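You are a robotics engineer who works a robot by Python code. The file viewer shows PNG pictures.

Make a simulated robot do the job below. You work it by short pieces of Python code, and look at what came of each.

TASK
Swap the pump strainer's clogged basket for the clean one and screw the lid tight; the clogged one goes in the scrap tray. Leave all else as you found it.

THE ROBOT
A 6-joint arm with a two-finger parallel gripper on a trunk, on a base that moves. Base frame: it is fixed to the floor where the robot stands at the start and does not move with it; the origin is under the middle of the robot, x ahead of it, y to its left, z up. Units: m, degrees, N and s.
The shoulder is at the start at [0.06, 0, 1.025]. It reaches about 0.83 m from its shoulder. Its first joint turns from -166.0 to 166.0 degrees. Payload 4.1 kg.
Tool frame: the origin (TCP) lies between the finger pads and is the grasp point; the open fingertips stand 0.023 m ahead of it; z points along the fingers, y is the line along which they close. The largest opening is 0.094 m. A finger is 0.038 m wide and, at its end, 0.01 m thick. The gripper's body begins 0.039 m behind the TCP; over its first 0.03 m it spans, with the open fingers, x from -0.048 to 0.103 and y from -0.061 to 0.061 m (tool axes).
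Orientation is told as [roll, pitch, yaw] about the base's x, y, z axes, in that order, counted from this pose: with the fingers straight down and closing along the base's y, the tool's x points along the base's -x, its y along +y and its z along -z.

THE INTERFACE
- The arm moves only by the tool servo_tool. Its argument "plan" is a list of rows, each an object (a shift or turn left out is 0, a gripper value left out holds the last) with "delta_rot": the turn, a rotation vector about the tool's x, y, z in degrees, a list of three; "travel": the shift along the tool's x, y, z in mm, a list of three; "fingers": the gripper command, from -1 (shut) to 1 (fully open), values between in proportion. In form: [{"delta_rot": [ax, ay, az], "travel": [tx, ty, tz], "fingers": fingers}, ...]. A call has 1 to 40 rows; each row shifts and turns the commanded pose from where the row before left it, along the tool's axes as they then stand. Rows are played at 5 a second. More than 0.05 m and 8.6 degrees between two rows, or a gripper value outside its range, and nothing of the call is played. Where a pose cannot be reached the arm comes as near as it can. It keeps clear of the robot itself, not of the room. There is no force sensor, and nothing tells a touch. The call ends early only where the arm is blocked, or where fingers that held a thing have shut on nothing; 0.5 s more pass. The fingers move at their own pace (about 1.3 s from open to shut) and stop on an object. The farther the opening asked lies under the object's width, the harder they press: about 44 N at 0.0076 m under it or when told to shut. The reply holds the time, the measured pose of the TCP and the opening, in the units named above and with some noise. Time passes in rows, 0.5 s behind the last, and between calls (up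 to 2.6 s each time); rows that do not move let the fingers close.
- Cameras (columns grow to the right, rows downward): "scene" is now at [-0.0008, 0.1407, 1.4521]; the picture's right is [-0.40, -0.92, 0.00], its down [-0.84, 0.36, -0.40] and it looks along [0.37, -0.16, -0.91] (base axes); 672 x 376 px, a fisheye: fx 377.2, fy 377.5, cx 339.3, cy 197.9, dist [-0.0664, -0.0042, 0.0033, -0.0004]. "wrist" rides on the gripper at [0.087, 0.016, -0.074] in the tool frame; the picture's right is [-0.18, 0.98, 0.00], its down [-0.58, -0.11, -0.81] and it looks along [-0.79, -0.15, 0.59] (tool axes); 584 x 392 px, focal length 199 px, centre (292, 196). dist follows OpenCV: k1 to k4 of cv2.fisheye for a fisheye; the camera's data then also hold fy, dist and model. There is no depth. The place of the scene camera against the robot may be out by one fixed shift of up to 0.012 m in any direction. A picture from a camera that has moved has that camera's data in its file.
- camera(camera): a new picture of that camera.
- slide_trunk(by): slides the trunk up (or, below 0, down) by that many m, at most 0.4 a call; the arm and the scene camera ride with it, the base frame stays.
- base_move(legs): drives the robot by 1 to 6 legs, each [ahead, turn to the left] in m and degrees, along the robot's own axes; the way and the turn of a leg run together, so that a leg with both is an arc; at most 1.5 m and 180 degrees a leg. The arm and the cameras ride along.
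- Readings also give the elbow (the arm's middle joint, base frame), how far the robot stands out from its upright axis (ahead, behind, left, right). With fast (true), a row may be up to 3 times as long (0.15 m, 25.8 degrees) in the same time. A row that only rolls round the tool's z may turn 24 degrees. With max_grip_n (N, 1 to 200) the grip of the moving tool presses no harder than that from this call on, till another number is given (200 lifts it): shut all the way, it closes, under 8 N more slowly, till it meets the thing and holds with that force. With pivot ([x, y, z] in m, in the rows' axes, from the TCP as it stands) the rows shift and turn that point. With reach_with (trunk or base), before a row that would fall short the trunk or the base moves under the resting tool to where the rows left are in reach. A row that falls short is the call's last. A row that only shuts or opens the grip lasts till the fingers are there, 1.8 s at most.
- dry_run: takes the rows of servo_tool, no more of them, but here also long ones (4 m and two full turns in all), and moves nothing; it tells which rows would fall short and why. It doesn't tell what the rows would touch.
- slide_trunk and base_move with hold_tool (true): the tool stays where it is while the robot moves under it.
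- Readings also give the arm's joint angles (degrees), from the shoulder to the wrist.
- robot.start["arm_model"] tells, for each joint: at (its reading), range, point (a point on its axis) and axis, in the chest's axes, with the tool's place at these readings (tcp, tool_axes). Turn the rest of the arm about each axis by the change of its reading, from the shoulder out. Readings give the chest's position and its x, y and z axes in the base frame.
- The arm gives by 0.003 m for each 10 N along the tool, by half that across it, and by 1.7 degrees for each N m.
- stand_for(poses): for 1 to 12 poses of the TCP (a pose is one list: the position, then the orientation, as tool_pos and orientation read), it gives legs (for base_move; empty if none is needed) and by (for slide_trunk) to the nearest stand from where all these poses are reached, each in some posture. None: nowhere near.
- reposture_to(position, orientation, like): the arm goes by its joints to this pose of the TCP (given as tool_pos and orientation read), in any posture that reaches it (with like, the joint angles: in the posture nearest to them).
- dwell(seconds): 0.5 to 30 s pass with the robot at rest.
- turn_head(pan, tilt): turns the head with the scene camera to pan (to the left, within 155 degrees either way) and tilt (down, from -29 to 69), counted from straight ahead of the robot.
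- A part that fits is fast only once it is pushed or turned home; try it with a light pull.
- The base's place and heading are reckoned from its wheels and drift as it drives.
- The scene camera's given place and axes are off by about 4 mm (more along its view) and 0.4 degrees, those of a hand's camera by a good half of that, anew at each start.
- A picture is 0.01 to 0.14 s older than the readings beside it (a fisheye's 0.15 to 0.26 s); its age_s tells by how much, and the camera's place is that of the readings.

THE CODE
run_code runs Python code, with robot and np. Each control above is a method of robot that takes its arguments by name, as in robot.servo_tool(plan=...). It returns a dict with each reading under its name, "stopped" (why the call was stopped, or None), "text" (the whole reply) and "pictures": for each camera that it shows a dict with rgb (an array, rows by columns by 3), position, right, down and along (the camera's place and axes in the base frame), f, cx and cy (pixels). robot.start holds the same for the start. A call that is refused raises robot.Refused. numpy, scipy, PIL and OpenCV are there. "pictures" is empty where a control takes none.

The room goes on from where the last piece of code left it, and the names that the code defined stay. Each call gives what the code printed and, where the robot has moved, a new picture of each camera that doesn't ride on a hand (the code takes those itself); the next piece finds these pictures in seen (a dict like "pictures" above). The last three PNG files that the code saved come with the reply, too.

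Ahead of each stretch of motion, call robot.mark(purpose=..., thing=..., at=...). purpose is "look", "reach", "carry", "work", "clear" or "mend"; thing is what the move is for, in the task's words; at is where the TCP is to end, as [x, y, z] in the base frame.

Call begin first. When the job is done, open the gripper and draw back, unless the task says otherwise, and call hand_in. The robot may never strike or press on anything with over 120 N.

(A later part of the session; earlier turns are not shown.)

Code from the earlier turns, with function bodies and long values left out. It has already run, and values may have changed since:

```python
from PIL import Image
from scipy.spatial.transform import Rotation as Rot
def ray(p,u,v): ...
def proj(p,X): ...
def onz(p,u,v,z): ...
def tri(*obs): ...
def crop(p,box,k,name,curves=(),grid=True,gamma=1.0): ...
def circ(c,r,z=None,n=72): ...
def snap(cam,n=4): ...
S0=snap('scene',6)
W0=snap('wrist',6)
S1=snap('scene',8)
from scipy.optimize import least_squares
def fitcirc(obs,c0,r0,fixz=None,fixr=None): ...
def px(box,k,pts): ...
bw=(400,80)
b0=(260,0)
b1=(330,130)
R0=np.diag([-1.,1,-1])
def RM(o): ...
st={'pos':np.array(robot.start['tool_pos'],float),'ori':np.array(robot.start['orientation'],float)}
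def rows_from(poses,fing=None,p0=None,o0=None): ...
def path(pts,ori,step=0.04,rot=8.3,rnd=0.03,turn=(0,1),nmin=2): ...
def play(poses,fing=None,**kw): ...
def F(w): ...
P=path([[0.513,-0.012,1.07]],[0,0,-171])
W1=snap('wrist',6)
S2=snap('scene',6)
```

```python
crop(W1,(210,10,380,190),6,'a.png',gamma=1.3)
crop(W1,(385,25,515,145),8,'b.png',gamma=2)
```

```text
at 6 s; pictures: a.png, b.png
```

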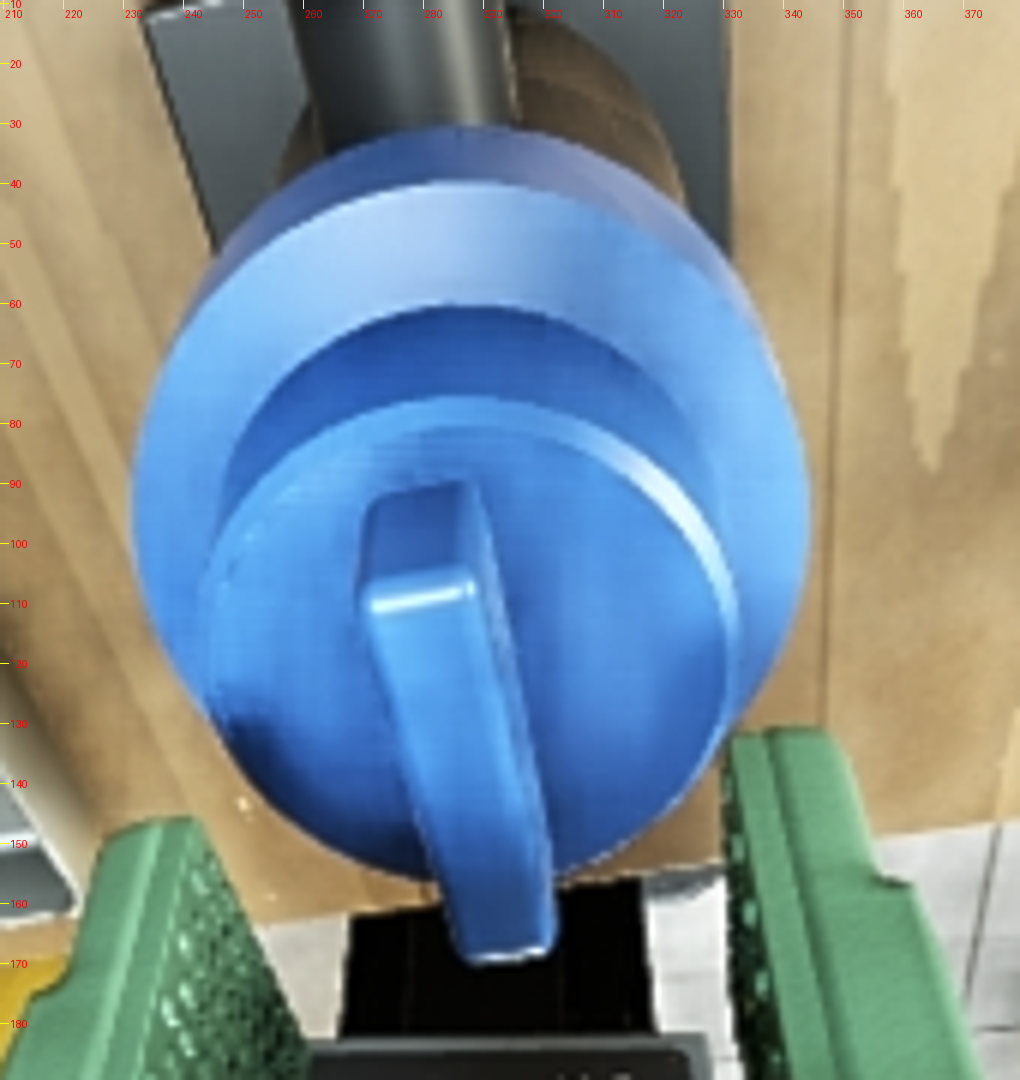

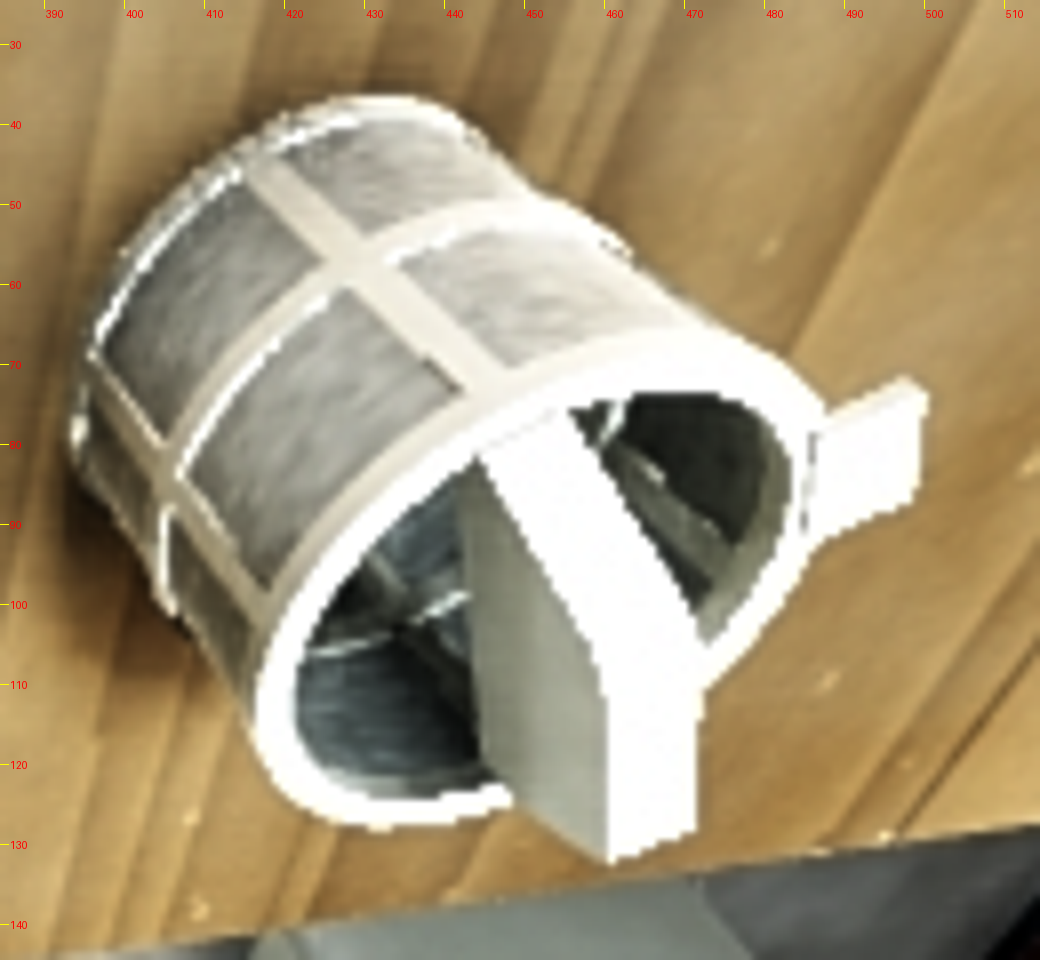

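```python
bA=(210,10)
lid_obs={
 'dome':[(W0,px(bw,6,[(378,770),(420,718),(500,675),(580,650),(660,640),(720,648),(744,675)])),
         (W1,px(bA,6,[(198,620),(225,520),(300,440),(380,405),(465,395),(560,410),(650,460),(715,535),(740,625)])),
         (S1,px(b1,7,[(148,400),(170,452),(220,480),(280,487),(370,468),(405,430)])),
         (S0,px(b0,8,[(203,265),(240,320),(320,340),(420,326),(490,280),(508,235)]))],
 'skirt':[(W0,px(bw,6,[(280,705),(320,645),(420,578),(540,535),(650,521),(720,535),(746,570),(320,746)])),
         (W1,px(bA,6,[(131,510),(150,400),(210,295),(320,213),(460,181),(600,210),(720,295),(790,410),(809,510),(790,630),(755,700),(155,620),(190,690)])),
         (S1,px(b1,7,[(102,465),(130,535),(200,580),(280,591),(370,570),(445,480),(430,410),(125,400)])),
         (S0,px(b0,8,[(164,340),(200,415),(280,448),(360,453),(480,420),(565,320),(540,255)]))],
 'bot':[(W0,px(bw,6,[(255,615),(320,550),(420,497),(540,464),(610,462),(660,475)])),
        (W1,px(bA,6,[(220,255),(280,188),(370,140),(470,125),(570,138),(680,198),(730,262)])),
        (S1,px(b1,7,[(140,590),(200,625),(280,637),(350,620),(410,580)])),
        (S0,px(b0,8,[(225,480),(280,505),(360,512),(460,493),(530,448)]))],
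 'domebase':[(W0,px(bw,6,[(331,705),(380,648),(460,603),(560,572),(640,564)])),
        (W1,px(bA,6,[(225,480),(270,390),(360,322),(470,303),(580,325),(660,380),(705,450)])),
        (S1,px(b1,7,[(148,460),(190,515),(270,540),(350,525),(395,490)])),
        (S0,px(b0,8,[(212,345),(260,392),(340,408),(430,395),(497,345)]))]}
for k,o in lid_obs.items():
    print(k,fitcirc(o[:2],[0.51,-0.01,0.99],0.04),fitcirc(o,[0.51,-0.01,0.99],0.04))
for n,a,b,c in [('near -y',(313,26.5),(504,205),(552,955)),('near +y',(307,29),(515.5,203.5),(465,963)),('far -y',(299,12),(487,224),(474,585)),('far +y',(293,15),(497,223),(367,603))]:
    c=px(bA,6,[c])[0]
    print(n,tri((W0,*b),(W1,*c)),tri((S0,*a),(W0,*b),(W1,*c)))
def adj(p,e):
    q=dict(p);A=np.stack([p['right'],p['down'],p['along']],1)
    q['position']=np.array(p['position'])+A@e[:3]
    B=A@Rot.from_rotvec(e[3:6]).as_matrix()
    q['right'],q['down'],q['along']=B.T
    return q
def cres(p,C,pts):
    uv=proj(p,C);out=[]
    for q in pts:
        d=uv-np.array(q);i=np.argmin((d**2).sum(1))
        t=uv[(i+1)%len(uv)]-uv[i-1];t/=np.linalg.norm(t)
        out.append(d[i,0]*t[1]-d[i,1]*t[0])
    return out
sw=np.r_[[0.002,0.002,0.003],np.radians([.25]*3)];ss=np.r_[[0.006,0.006,0.008],np.radians([.4]*3)]
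def res(x):
    ew=x[:6]*sw;es=x[6:12]*ss;out=list(x[:12]);y=x[12:]/1000
    for i,(k,o) in enumerate(lid_obs.items()):
        C=circ([y[0],y[1],y[2+2*i]],y[3+2*i],n=720)
        for p,pts in o:
            out+=list(np.array(cres(adj(p,es if 'dist' in p else ew),C,pts))/0.6)
    return out
s=least_squares(res,np.r_[np.zeros(12),510,-10,1005,35,980,47,960,47,988,35])
print((s.x[:6]*sw).round(4),(s.x[6:12]*ss).round(4),s.x[12:].round(1),np.sqrt(np.mean(s.fun**2)))
print(np.sqrt(np.diag(np.linalg.inv(s.jac.T@s.jac))).round(2))
```

```text
dome (array([ 0.4952, -0.008 ,  0.987 ]), np.float64(0.0411), 4.18) (array([ 0.5102, -0.0096,  1.0057]), np.float64(0.0342), 1.3)
skirt (array([ 0.5102, -0.0094,  0.9827]), np.float64(0.0465), 1.61) (array([ 0.5099, -0.0096,  0.9826]), np.float64(0.0467), 1.33)
bot (array([ 0.5124, -0.01  ,  0.9587]), np.float64(0.0438), 1.11) (array([ 0.5119, -0.0101,  0.9586]), np.float64(0.0442), 1.03)
domebase (array([ 0.51  , -0.0095,  0.9857]), np.float64(0.0358), 1.24) (array([ 0.5106, -0.0098,  0.9854]), np.float64(0.0352), 1.17)
near -y (array([ 0.4856, -0.0216,  1.0301]), [0.0033, 0.0033]) (array([ 0.4851, -0.0211,  1.0294]), [0.0013, 0.0036, 0.0031])
near +y (array([ 0.4845, -0.0096,  1.0302]), [0.0031, 0.0031]) (array([ 0.4836, -0.0092,  1.0292]), [0.0014, 0.0035, 0.003])
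far -y (array([ 0.5382, -0.0136,  1.0302]), [0.0032, 0.0032]) (array([ 0.5378, -0.0134,  1.0294]), [0.001, 0.0035, 0.003])
far +y (array([ 0.5367, -0.0023,  1.0307]), [0.0026, 0.0026]) (array([ 0.5358, -0.0015,  1.029 ]), [0.0021, 0.0035, 0.0023])
[ 0.0015 -0.0008 -0.0015 -0.0012  0.0027  0.0001] [ 0.0012 -0.0014 -0.0068 -0.0019 -0.0024  0.0009] [ 511.1  -10.9 1007.2   34.9  983.3   46.9  963.    46.8  986.9   36.1] 0.6619696380272113
[0.58 0.92 0.58 0.82 0.79 0.76 0.62 0.62 0.17 0.75 0.74 0.29 0.87 0.87
 2.46 0.26 2.51 0.3  2.55 0.41 2.53 0.32]
at 6 s; pictures: none, as the robot has not moved
```

```python
EW=s.x[:6]*sw;ES=s.x[6:12]*ss
def camA(p): return np.stack([p['right'],p['down'],p['along']],1)
Mrot=Rot.from_matrix([RM([-.1,-.1,.1]).T@camA(W0),RM([0,.1,-171.3]).T@camA(W1)]);print((Mrot[0].inv()*Mrot[1]).as_rotvec(degrees=True))
Mrot=Mrot.mean().as_matrix();Mpos=np.array([0.087,0.016,-0.074])
def tcp_of(p):
    R=Rot.from_matrix(camA(p)@Mrot.T).as_matrix()
    return (np.array(p['position'])-R@Mpos).round(4),Rot.from_matrix(R@R0).as_euler('xyz',degrees=True).round(2)
print(tcp_of(W0),tcp_of(W1))
st['pos'],st['ori']=tcp_of(W1)
C=np.array([0.5111,-0.0109])
r=play(path([[*C,1.035]],[0,0,-171.3],step=0.02))
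W2=snap('wrist',4);print(tcp_of(W2))
crop(W2,(150,20,430,260),4,'a.png')
```

```text
[-0.17093531 -0.06120029 -0.05750499]
(array([ 0.3127, -0.2707,  1.0984]), array([-0.04, -0.02,  0.11])) (array([ 0.5128, -0.0128,  1.0712]), array([-6.0000e-02,  2.0000e-02, -1.7131e+02]))
rows 4 stopped None | cmd [ 0.5111 -0.0109  1.035 ] [   0.     0.  -171.3] | meas [0.5115, -0.0087, 1.032] [-0.1, 0.0, -171.1] w 0.0498 j [1.3, 17.6, 0.0, 96.0, 0.1, 66.5, 169.8] t 7.6 chest [0.0003, -0.0005, 1.0236]
(array([ 0.5111, -0.0102,  1.0342]), array([-1.3000e-01, -1.5000e-01, -1.7106e+02]))
at 8 s; pictures: scene, a.png
```

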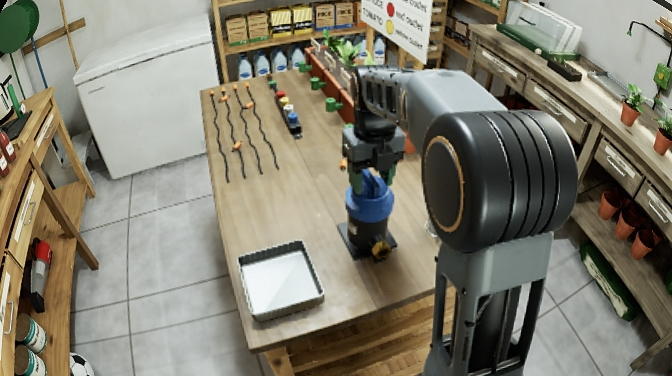

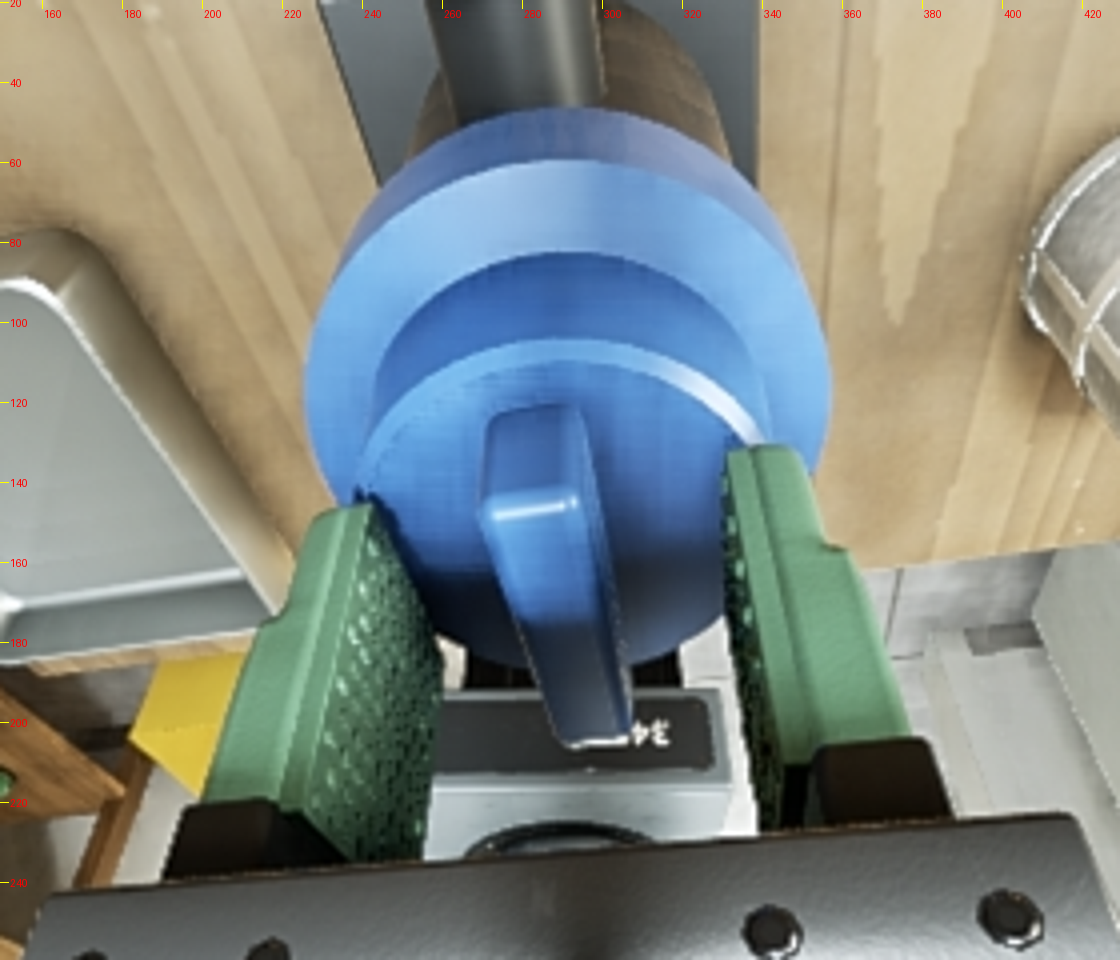

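```python
for i in range(3): print(tcp_of(robot.camera(camera='wrist')['pictures']['wrist']))
bB=(150,20)
lid_obs['dome'].append((W2,px(bB,4,[(362,470),(400,405),(470,355),(565,338),(660,355),(730,400),(762,440)])))
lid_obs['skirt'].append((W2,px(bB,4,[(305,390),(320,310),(380,230),(470,176),(567,159),(670,176),(760,235),(812,305),(832,385),(820,460),(320,470)])))
lid_obs['bot'].append((W2,px(bB,4,[(378,187),(450,130),(565,105),(670,126),(735,170),(770,212)])))
lid_obs['domebase'].append((W2,px(bB,4,[(380,370),(420,305),(490,263),(568,251),(650,266),(720,312),(755,365)])))
s=least_squares(res,s.x)
print((s.x[:6]*sw).round(4),(s.x[6:12]*ss).round(4),s.x[12:].round(1),np.sqrt(np.mean(s.fun**2)))
EW=s.x[:6]*sw;ES=s.x[6:12]*ss
r=play([(st['pos'],st['ori'])],-1)
W3=snap('wrist',4);print(tcp_of(W3))
crop(W3,(150,20,430,260),4,'a.png')
```

```text
(array([ 0.5111, -0.0102,  1.0342]), array([-1.3000e-01, -1.5000e-01, -1.7106e+02]))
(array([ 0.5111, -0.0102,  1.0342]), array([-1.3000e-01, -1.5000e-01, -1.7106e+02]))
(array([ 0.5111, -0.0102,  1.0342]), array([-1.3000e-01, -1.5000e-01, -1.7106e+02]))
[ 0.0011 -0.0005 -0.0021 -0.0063  0.0042  0.0005] [ 0.0012 -0.0027 -0.0072 -0.0015 -0.0023  0.0003] [ 511.2  -10.9 1009.    34.5  985.5   46.5  964.7   46.3  988.4   35.7] 0.7303723285179462
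rows 1 stopped None | cmd [ 0.5111 -0.0109  1.035 ] [   0.     0.  -171.3] | meas [0.5116, -0.0095, 1.034] [-0.1, -0.1, -170.8] w 0.013 j [1.3, 17.6, 0.0, 96.0, 0.1, 66.6, 169.6] t 8.6 chest [0.0003, -0.0007, 1.0236]
(array([ 0.5102, -0.0112,  1.0335]), array([-1.4000e-01, -2.0000e-01, -1.7095e+02]))
at 9 s; pictures: scene, a.png
```

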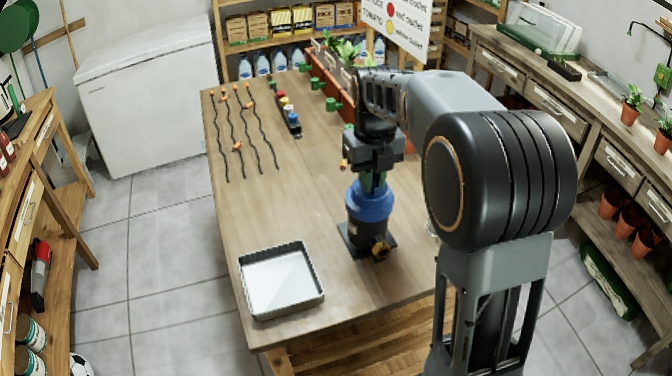

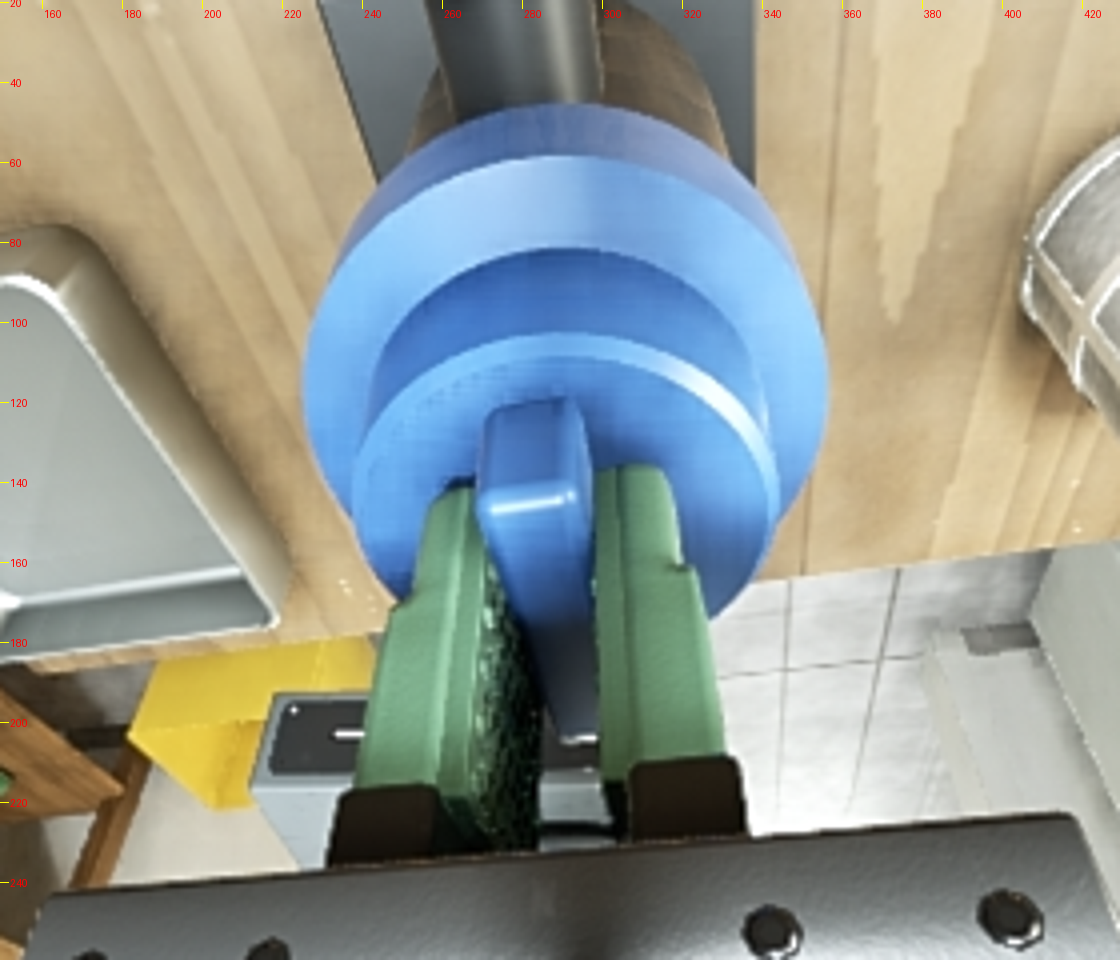

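```python
def sync(n=4):
    w=snap('wrist',n);p,o=tcp_of(w)
    o=o.copy();o[2]+=360*round((st['ori'][2]-o[2])/360)
    print('cam-tcp',p,o.round(2),'diff to cmd (mm)',((p-st['pos'])*1000).round(1),(o-st['ori']).round(2))
    return w,p,o
np.set_printoptions(suppress=True)
robot.mark(purpose='work',thing='strainer lid (unscrew)',at=[0.511,-0.011,1.038])
r=play(path([st['pos']+[0,0,0.002]],[0,0,-171.3+180]))
W4,p,o=sync()
crop(W4,(150,20,430,260),4,'a.png')
```

```text
rows 24 stopped None | cmd [ 0.5111 -0.0109  1.037 ] [0.  0.  8.7] | meas [0.5126, -0.0104, 1.036] [0.0, -0.1, 9.0] w 0.0129 j [1.3, 17.4, 0.0, 95.8, 0.0, 66.6, -10.3] t 13.8 chest [0.0006, -0.0003, 1.0236]
cam-tcp [ 0.5118 -0.0098  1.0359] [-0.05 -0.28  8.98] diff to cmd (mm) [ 0.7  1.1 -1.1] [-0.05 -0.28  0.28]
at 14 s; pictures: scene, a.png
```

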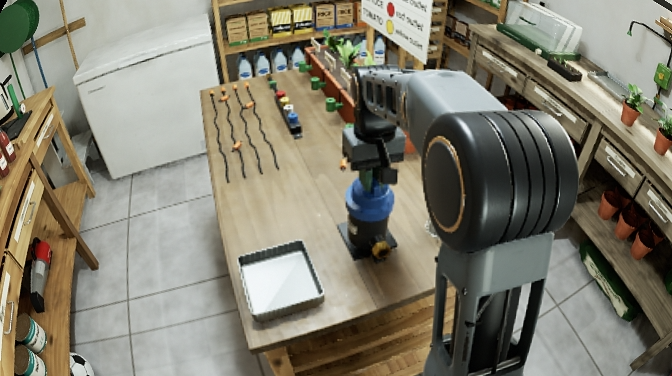

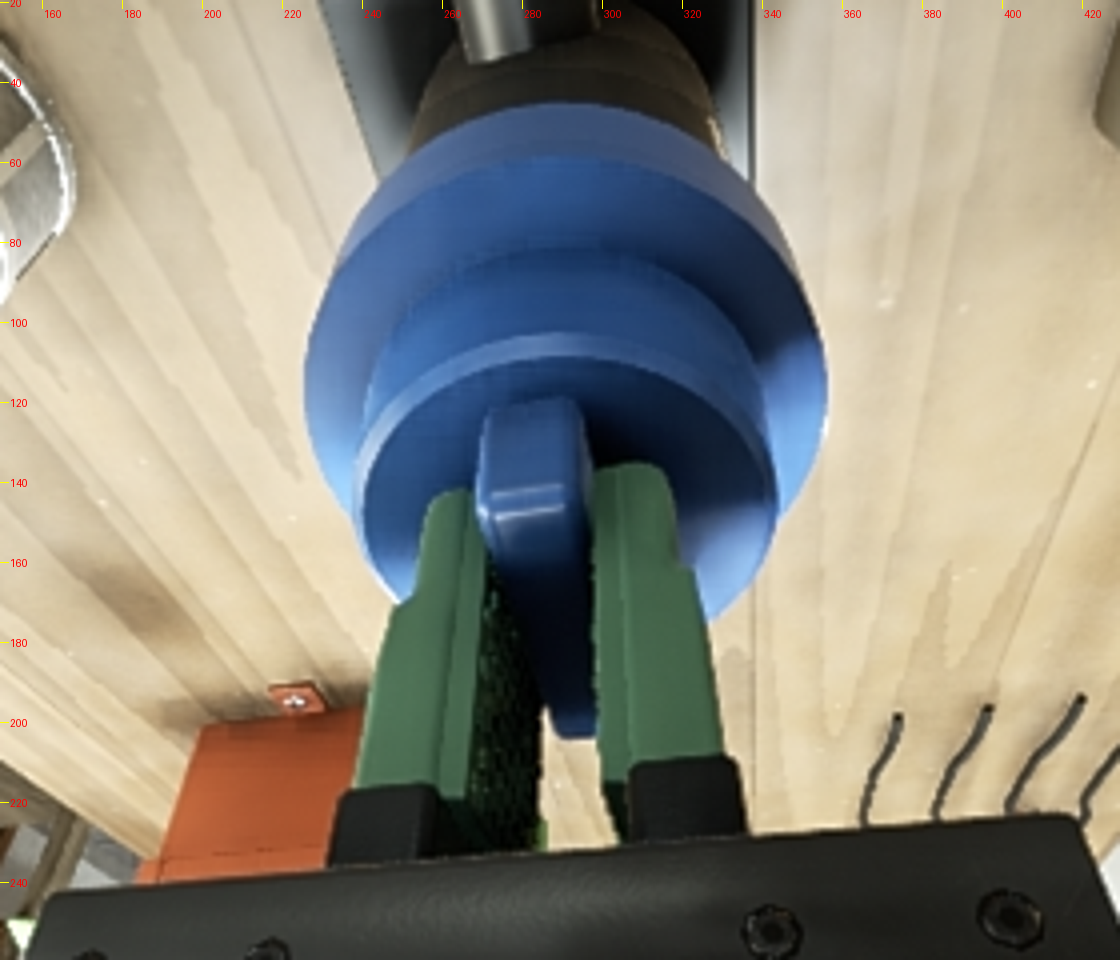

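```python
P=path([st['pos']+[0,0,0.0025]],[0,0,168.5])
P+=[(P[-1][0]+[0,0,0.002],P[-1][1]),(P[-1][0]+[0,0,0.004],P[-1][1])]
r=play(P)
W5,p,o=sync()
crop(W5,(0,0,584,392),2,'a.png')
crop(W5,(150,20,430,260),4,'b.png')
```

```text
rows 23 stopped None | cmd [ 0.5111 -0.0109  1.0435] [  0.    0.  168.5] | meas [0.511, -0.0105, 1.0367] [0.0, -0.1, 168.7] w 0.0129 j [1.4, 17.2, 0.0, 95.7, 0.1, 67.2, -170.1] t 18.5 chest [0.0008, -0.0003, 1.0235]
cam-tcp [ 0.5092 -0.0094  1.0387] [ -0.08  -0.27 168.77] diff to cmd (mm) [-1.9  1.5 -4.8] [-0.08 -0.27  0.27]
at 19 s; pictures: scene, a.png, b.png
```

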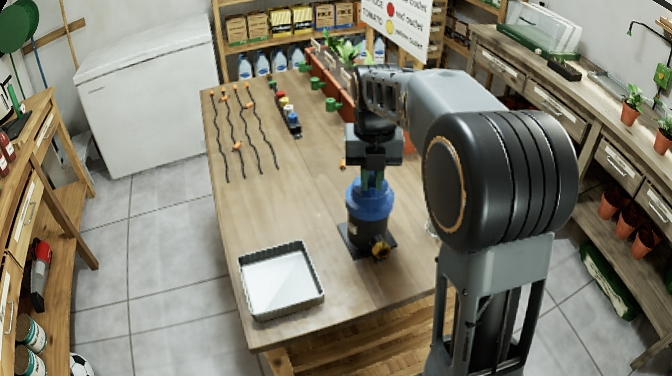

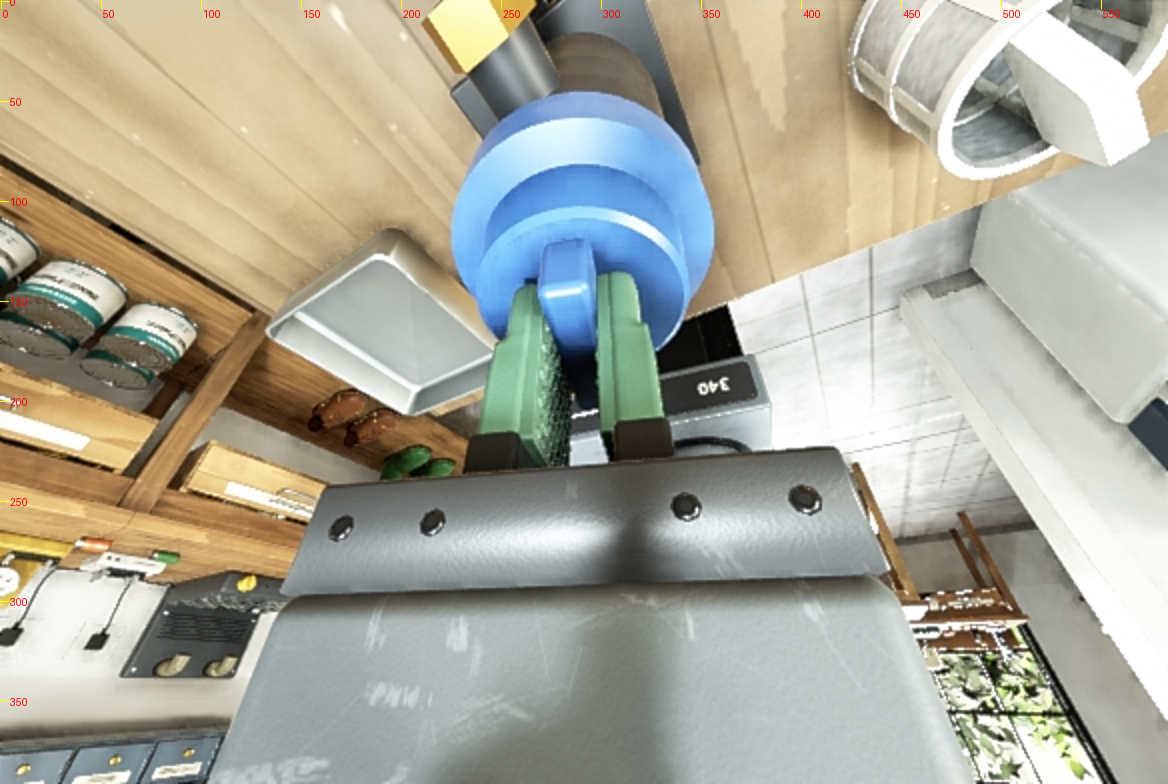

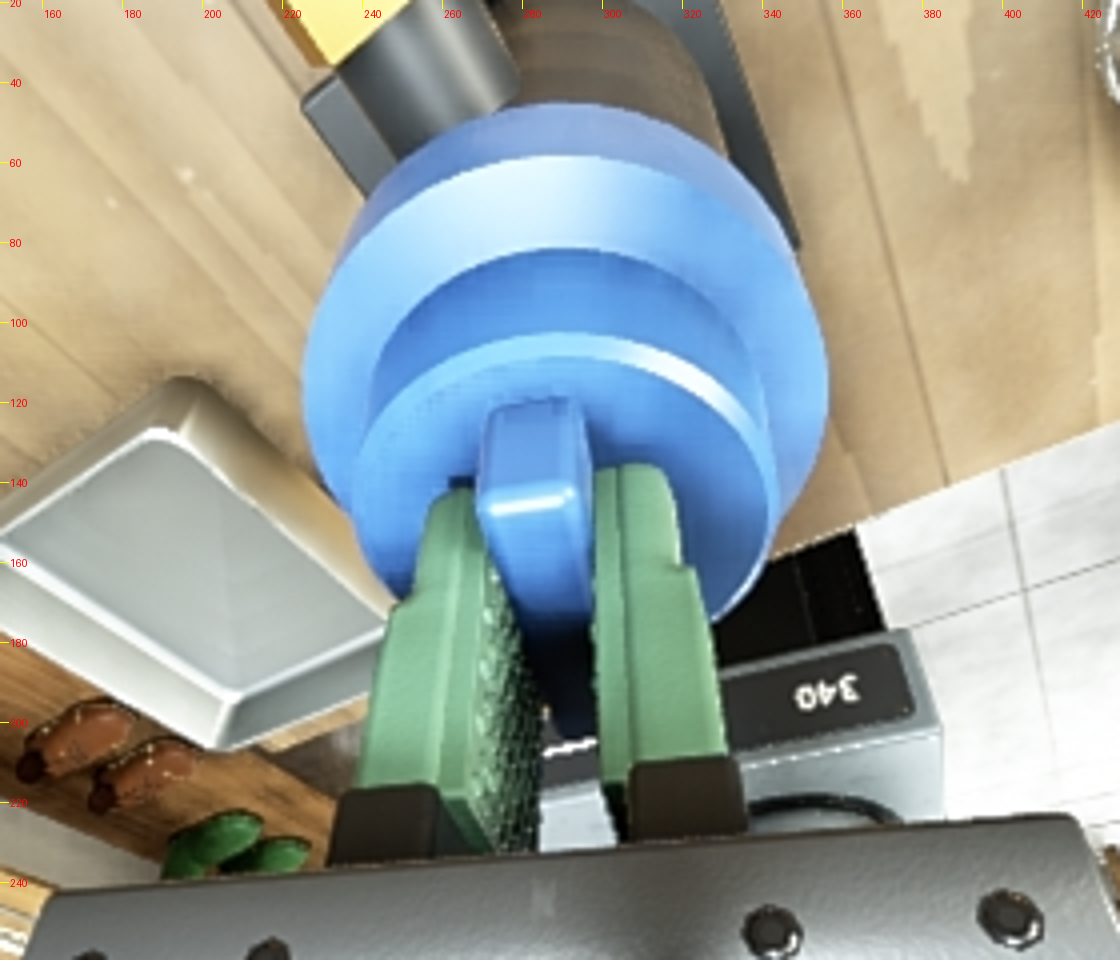

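```python
robot.mark(purpose='reach',thing='strainer lid (new grip)',at=[0.511,-0.011,1.039])
P=[(st['pos'],st['ori'])]+path([st['pos']],[0,0,168.5-180],rot=23.5)
r=play(P,F(0.075))
W6,p,o=sync()
crop(W6,(150,20,430,260),4,'b.png')
```

```text
rows 11 stopped None | cmd [ 0.5111 -0.0109  1.0435] [  0.    0.  -11.5] | meas [0.5105, -0.0103, 1.042] [-0.1, -0.1, -11.4] w 0.075 j [1.3, 16.9, 0.0, 95.5, -0.1, 67.5, 10.2] t 22.2 chest [0.0003, -0.0005, 1.0236]
cam-tcp [ 0.5106 -0.0098  1.042 ] [ -0.12  -0.2  -11.42] diff to cmd (mm) [-0.5  1.1 -1.5] [-0.12 -0.2   0.08]
at 22 s; pictures: scene, b.png
```

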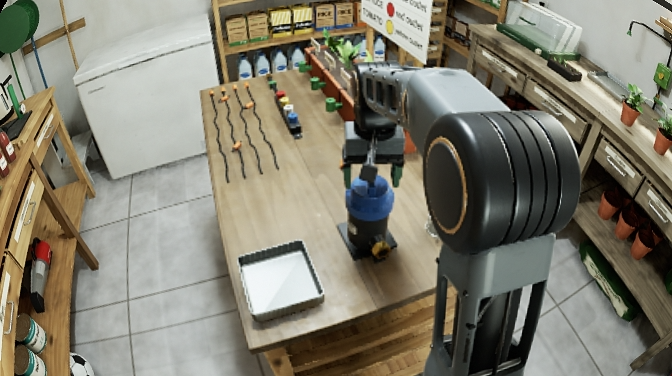

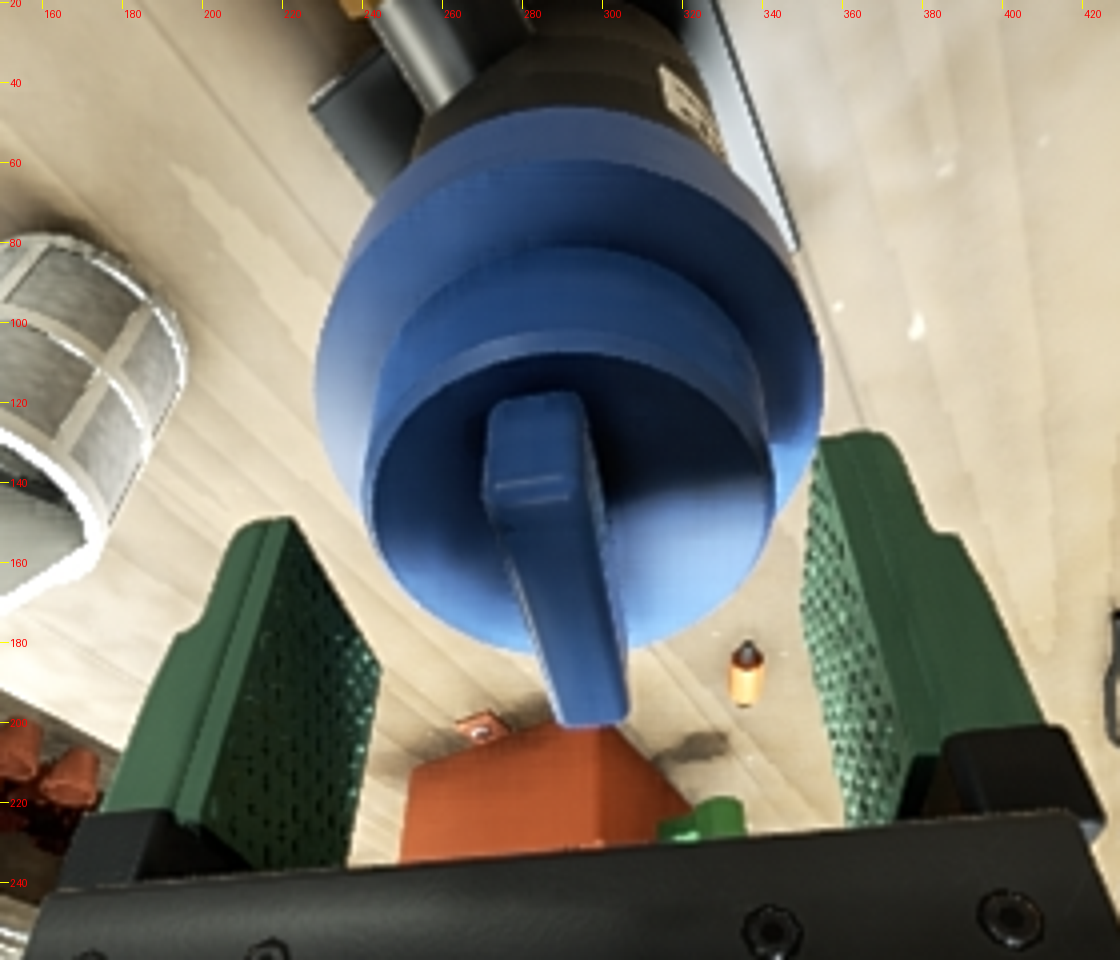

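```python
st['pos']=st['pos']+[0,0.0008,-0.0012];st['ori']=st['ori']+[0,0,0.3]
g=np.array([0.5111,-0.0101,1.039])
r=play([(g,st['ori']),(g,st['ori'])],[F(0.05),-1])
W7,p,o=sync()
robot.mark(purpose='work',thing='strainer lid (unscrew)',at=[0.511,-0.010,1.044])
r=play(path([g+[0,0,0.0018+0.003]],[0,0,-11.2+130]))
W8,p,o=sync()
crop(W8,(0,0,584,392),2,'a.png')
```

```text
rows 2 stopped None | cmd [ 0.5111 -0.0101  1.039 ] [  0.    0.  -11.2] | meas [0.5106, -0.0097, 1.0389] [-0.1, 0.0, -11.4] w 0.0131 j [1.2, 17.1, 0.0, 95.8, -0.2, 67.1, 10.3] t 23.6 chest [0.0003, -0.0005, 1.0236]
cam-tcp [ 0.5109 -0.0095  1.0375] [ -0.14  -0.01 -11.4 ] diff to cmd (mm) [-0.2  0.6 -1.5] [-0.14 -0.01 -0.2 ]
rows 18 stopped None | cmd [ 0.5111 -0.0101  1.0438] [  0.    0.  118.8] | meas [0.5123, -0.0103, 1.0387] [-0.1, 0.0, 118.8] w 0.0131 j [1.4, 17.1, 0.0, 95.4, 0.0, 67.3, -120.2] t 27.6 chest [0.0007, 0.0011, 1.0255]
cam-tcp [ 0.5116 -0.0114  1.0404] [ -0.05  -0.08 118.9 ] diff to cmd (mm) [ 0.5 -1.3 -3.4] [-0.05 -0.08  0.1 ]
at 28 s; pictures: scene, a.png
```

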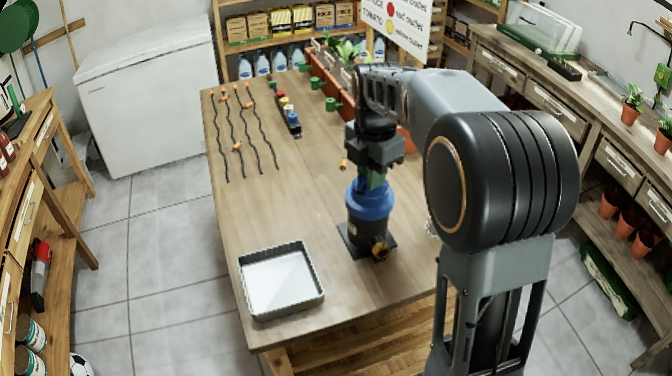

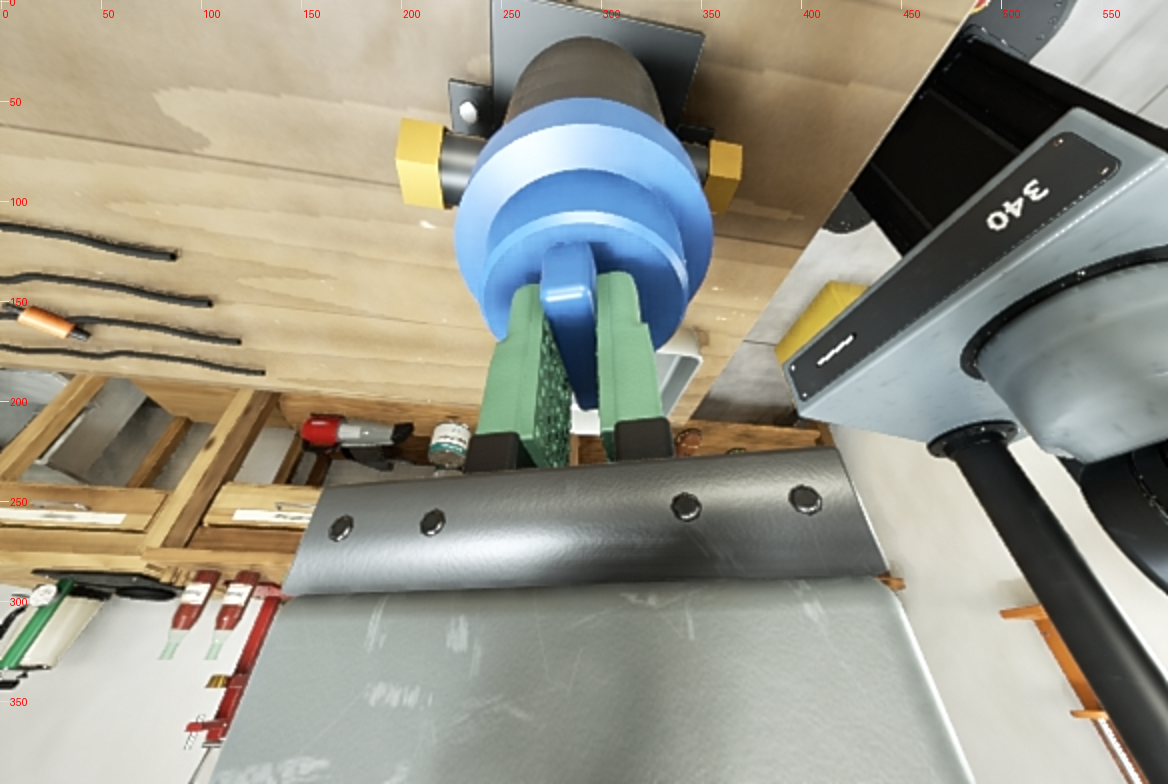

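```python
r=play(path([st['pos']+[0,0,0.003]],[0,0,168.8]))
W9,p,o=sync()
crop(W9,(150,20,430,260),4,'b.png')
```

```text
rows 8 stopped None | cmd [ 0.5111 -0.0101  1.0468] [  0.    0.  168.8] | meas [0.5123, -0.0102, 1.0402] [0.0, 0.0, 169.1] w 0.0131 j [1.4, 17.1, 0.0, 95.3, 0.1, 67.5, -170.5] t 29.5 chest [0.0006, -0.0005, 1.0256]
cam-tcp [ 0.512  -0.0098  1.0409] [ -0.07  -0.01 169.17] diff to cmd (mm) [ 0.9  0.3 -5.9] [-0.07 -0.01  0.37]
at 29 s; pictures: scene, b.png
```

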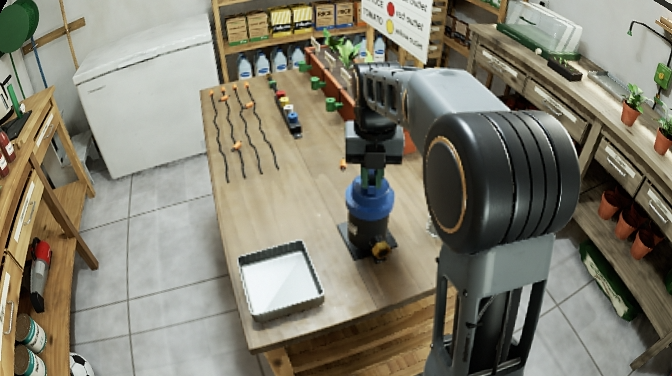

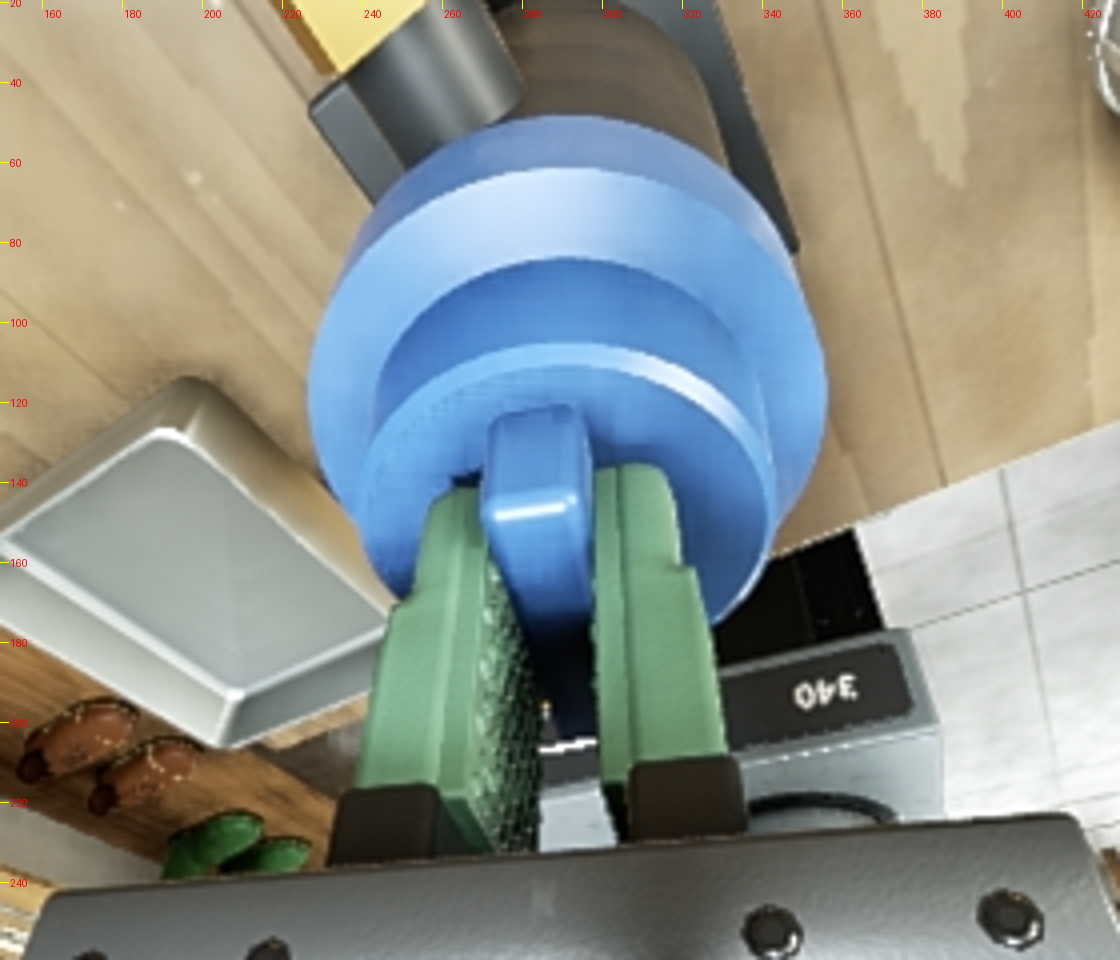

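```python
g=np.array([0.5111,-0.0103,1.0415])
robot.mark(purpose='reach',thing='strainer lid (new grip)',at=g.tolist())
g1=g+[0,0,0.001]
P=[(g1,st['ori'].copy()),(g1,st['ori'].copy())]
Q=[(g1,o_) for _,o_ in path([st['pos']],[0,0,-11.2],rot=23.5)]
P+=Q+[(g,Q[-1][1]),(g,Q[-1][1])]
r=play(P,[F(0.075)]*(len(P)-2)+[F(0.06),-1])
W10,p,o=sync()
robot.mark(purpose='work',thing='strainer lid (unscrew)',at=[0.511,-0.010,1.048])
r=play(path([g+[0,0,0.0018+0.0045]],[0,0,-11.2+130]))
W11,p,o=sync()
crop(W11,(150,20,430,260),4,'b.png')
```

```text
rows 14 stopped None | cmd [ 0.5111 -0.0103  1.0415] [  0.    0.  -11.2] | meas [0.5111, -0.0091, 1.0412] [0.2, 0.1, -11.4] w 0.0131 j [1.4, 17.0, 0.0, 95.4, 0.3, 67.5, 9.9] t 33.7 chest [-0.0002, 0.0003, 1.0255]
cam-tcp [ 0.5118 -0.009   1.0414] [  0.29  -0.14 -11.36] diff to cmd (mm) [ 0.7  1.3 -0.1] [ 0.29 -0.14 -0.16]
rows 18 stopped None | cmd [ 0.5111 -0.0103  1.0478] [  0.    0.  118.8] | meas [0.5112, -0.0111, 1.0438] [0.2, 0.1, 118.7] w 0.0131 j [1.3, 17.1, 0.0, 94.9, -0.1, 68.2, -120.0] t 37.6 chest [0.0017, -0.0001, 1.0249]
cam-tcp [ 0.5124 -0.0106  1.0433] [  0.22  -0.1  118.68] diff to cmd (mm) [ 1.3 -0.3 -4.5] [ 0.22 -0.1  -0.12]
at 38 s; pictures: scene, b.png
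```

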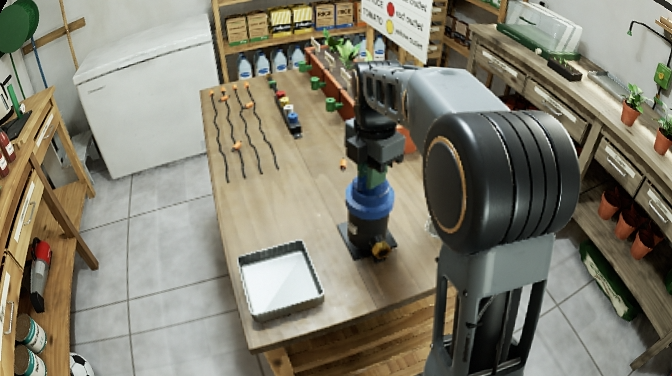

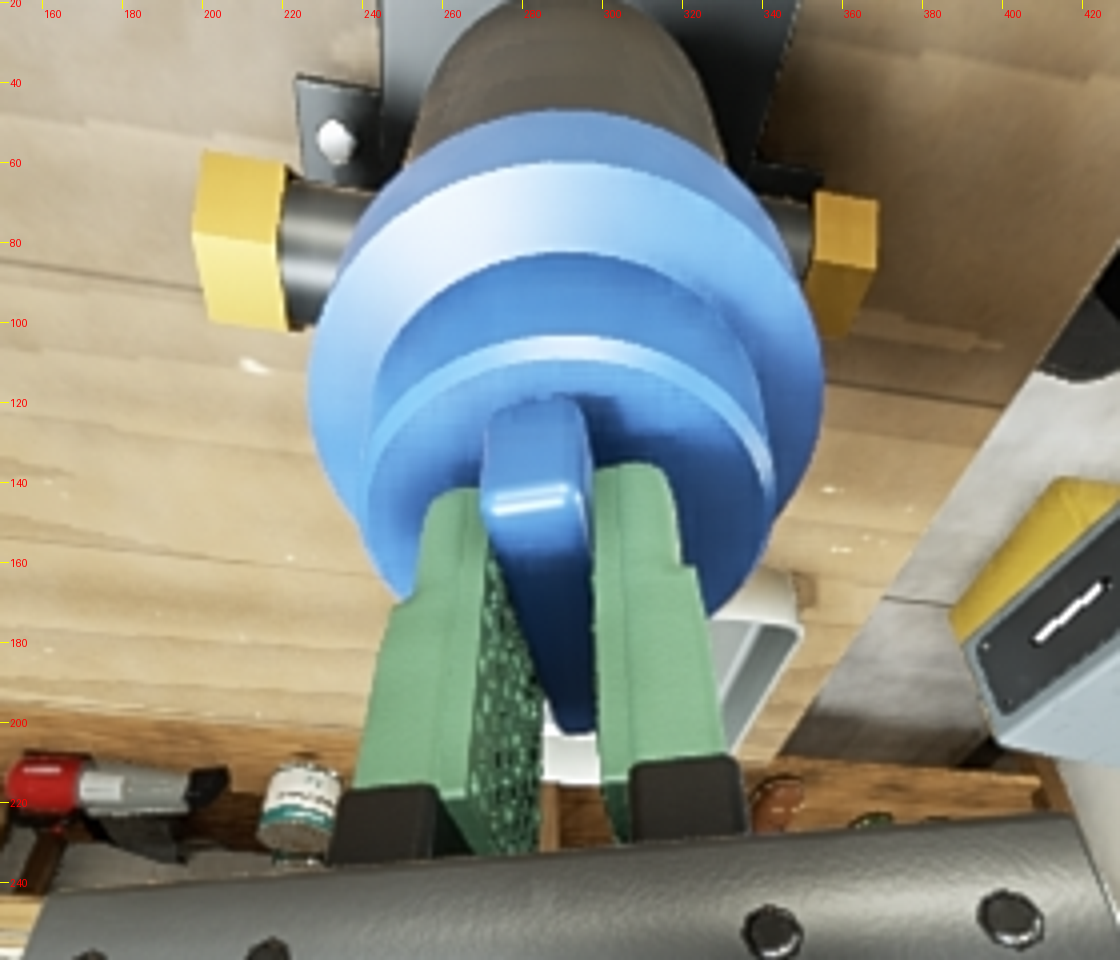

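```python
S3=snap('scene',8)
def side(names,out):
    ims=[Image.open(n) for n in names];im=Image.new('RGB',(sum(i.width for i in ims),max(i.height for i in ims)));x=0
    for i in ims: im.paste(i,(x,0));x+=i.width
    im.save(out)
crop(adj(S2,ES),(335,160,405,265),8,'/tmp/1.png',curves=[circ([.5112,-.0109,.9647],.0463,n=36)],gamma=0.7)
crop(adj(S3,ES),(335,160,405,265),8,'/tmp/2.png',curves=[circ([.5112,-.0109,.9647+.009],.0463,n=36)],gamma=0.7)
side(['/tmp/1.png','/tmp/2.png'],'a.png')
print(S2['position'],S3['position'],S1['position'],S2['along'],S3['along'],S1['along'])
```

```text
[0.0284 0.1476 1.4811] [0.03   0.1476 1.481 ] [0.0287 0.1476 1.481 ] [ 0.6916 -0.1465 -0.7073] [ 0.6907 -0.1465 -0.7081] [ 0.6913 -0.1465 -0.7075]
at 38 s; pictures: 1.png, 2.png, a.png
```

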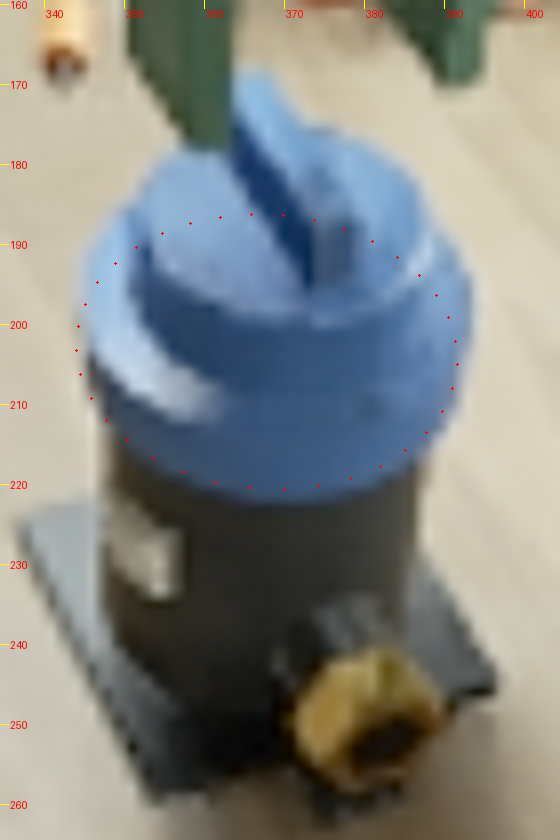

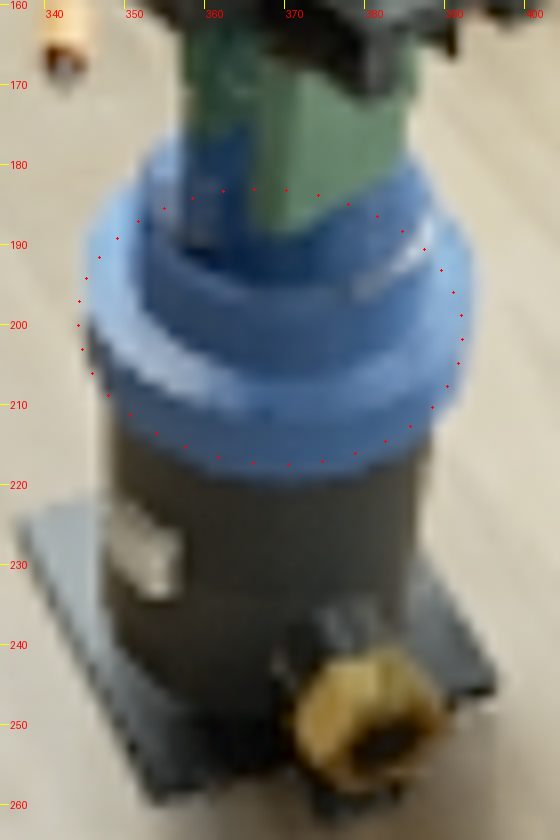

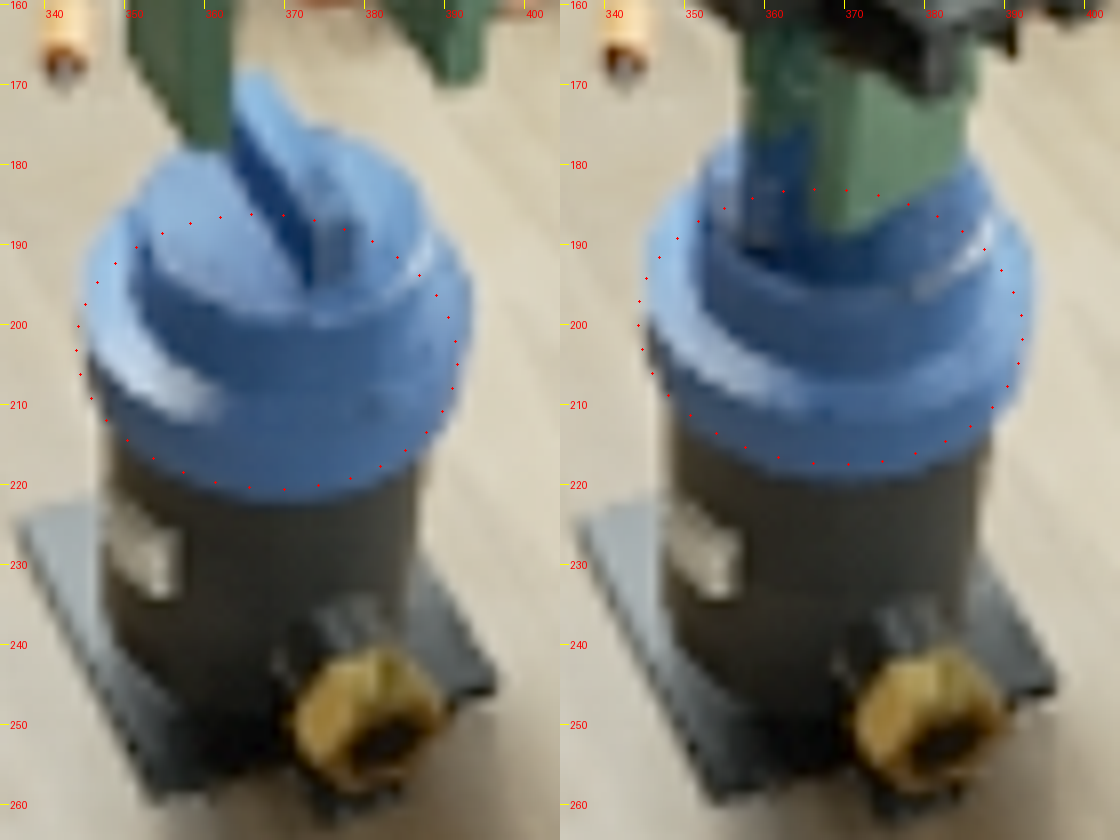

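```python
r=play(path([st['pos']+[0,0,0.0008]],[0,0,169.5]))
W12,p,o=sync()
```

```text
rows 8 stopped None | cmd [ 0.5111 -0.0103  1.0486] [  0.    0.  169.5] | meas [0.514, -0.0095, 1.0432] [0.2, -0.1, 169.4] w 0.0131 j [1.3, 17.0, 0.0, 94.9, -0.2, 68.1, -170.6] t 39.6 chest [0.0017, 0.0002, 1.0249]
cam-tcp [ 0.5111 -0.0088  1.0438] [  0.17  -0.12 169.34] diff to cmd (mm) [ 0.   1.5 -4.8] [ 0.17 -0.12 -0.16]
at 40 s; pictures: scene
```

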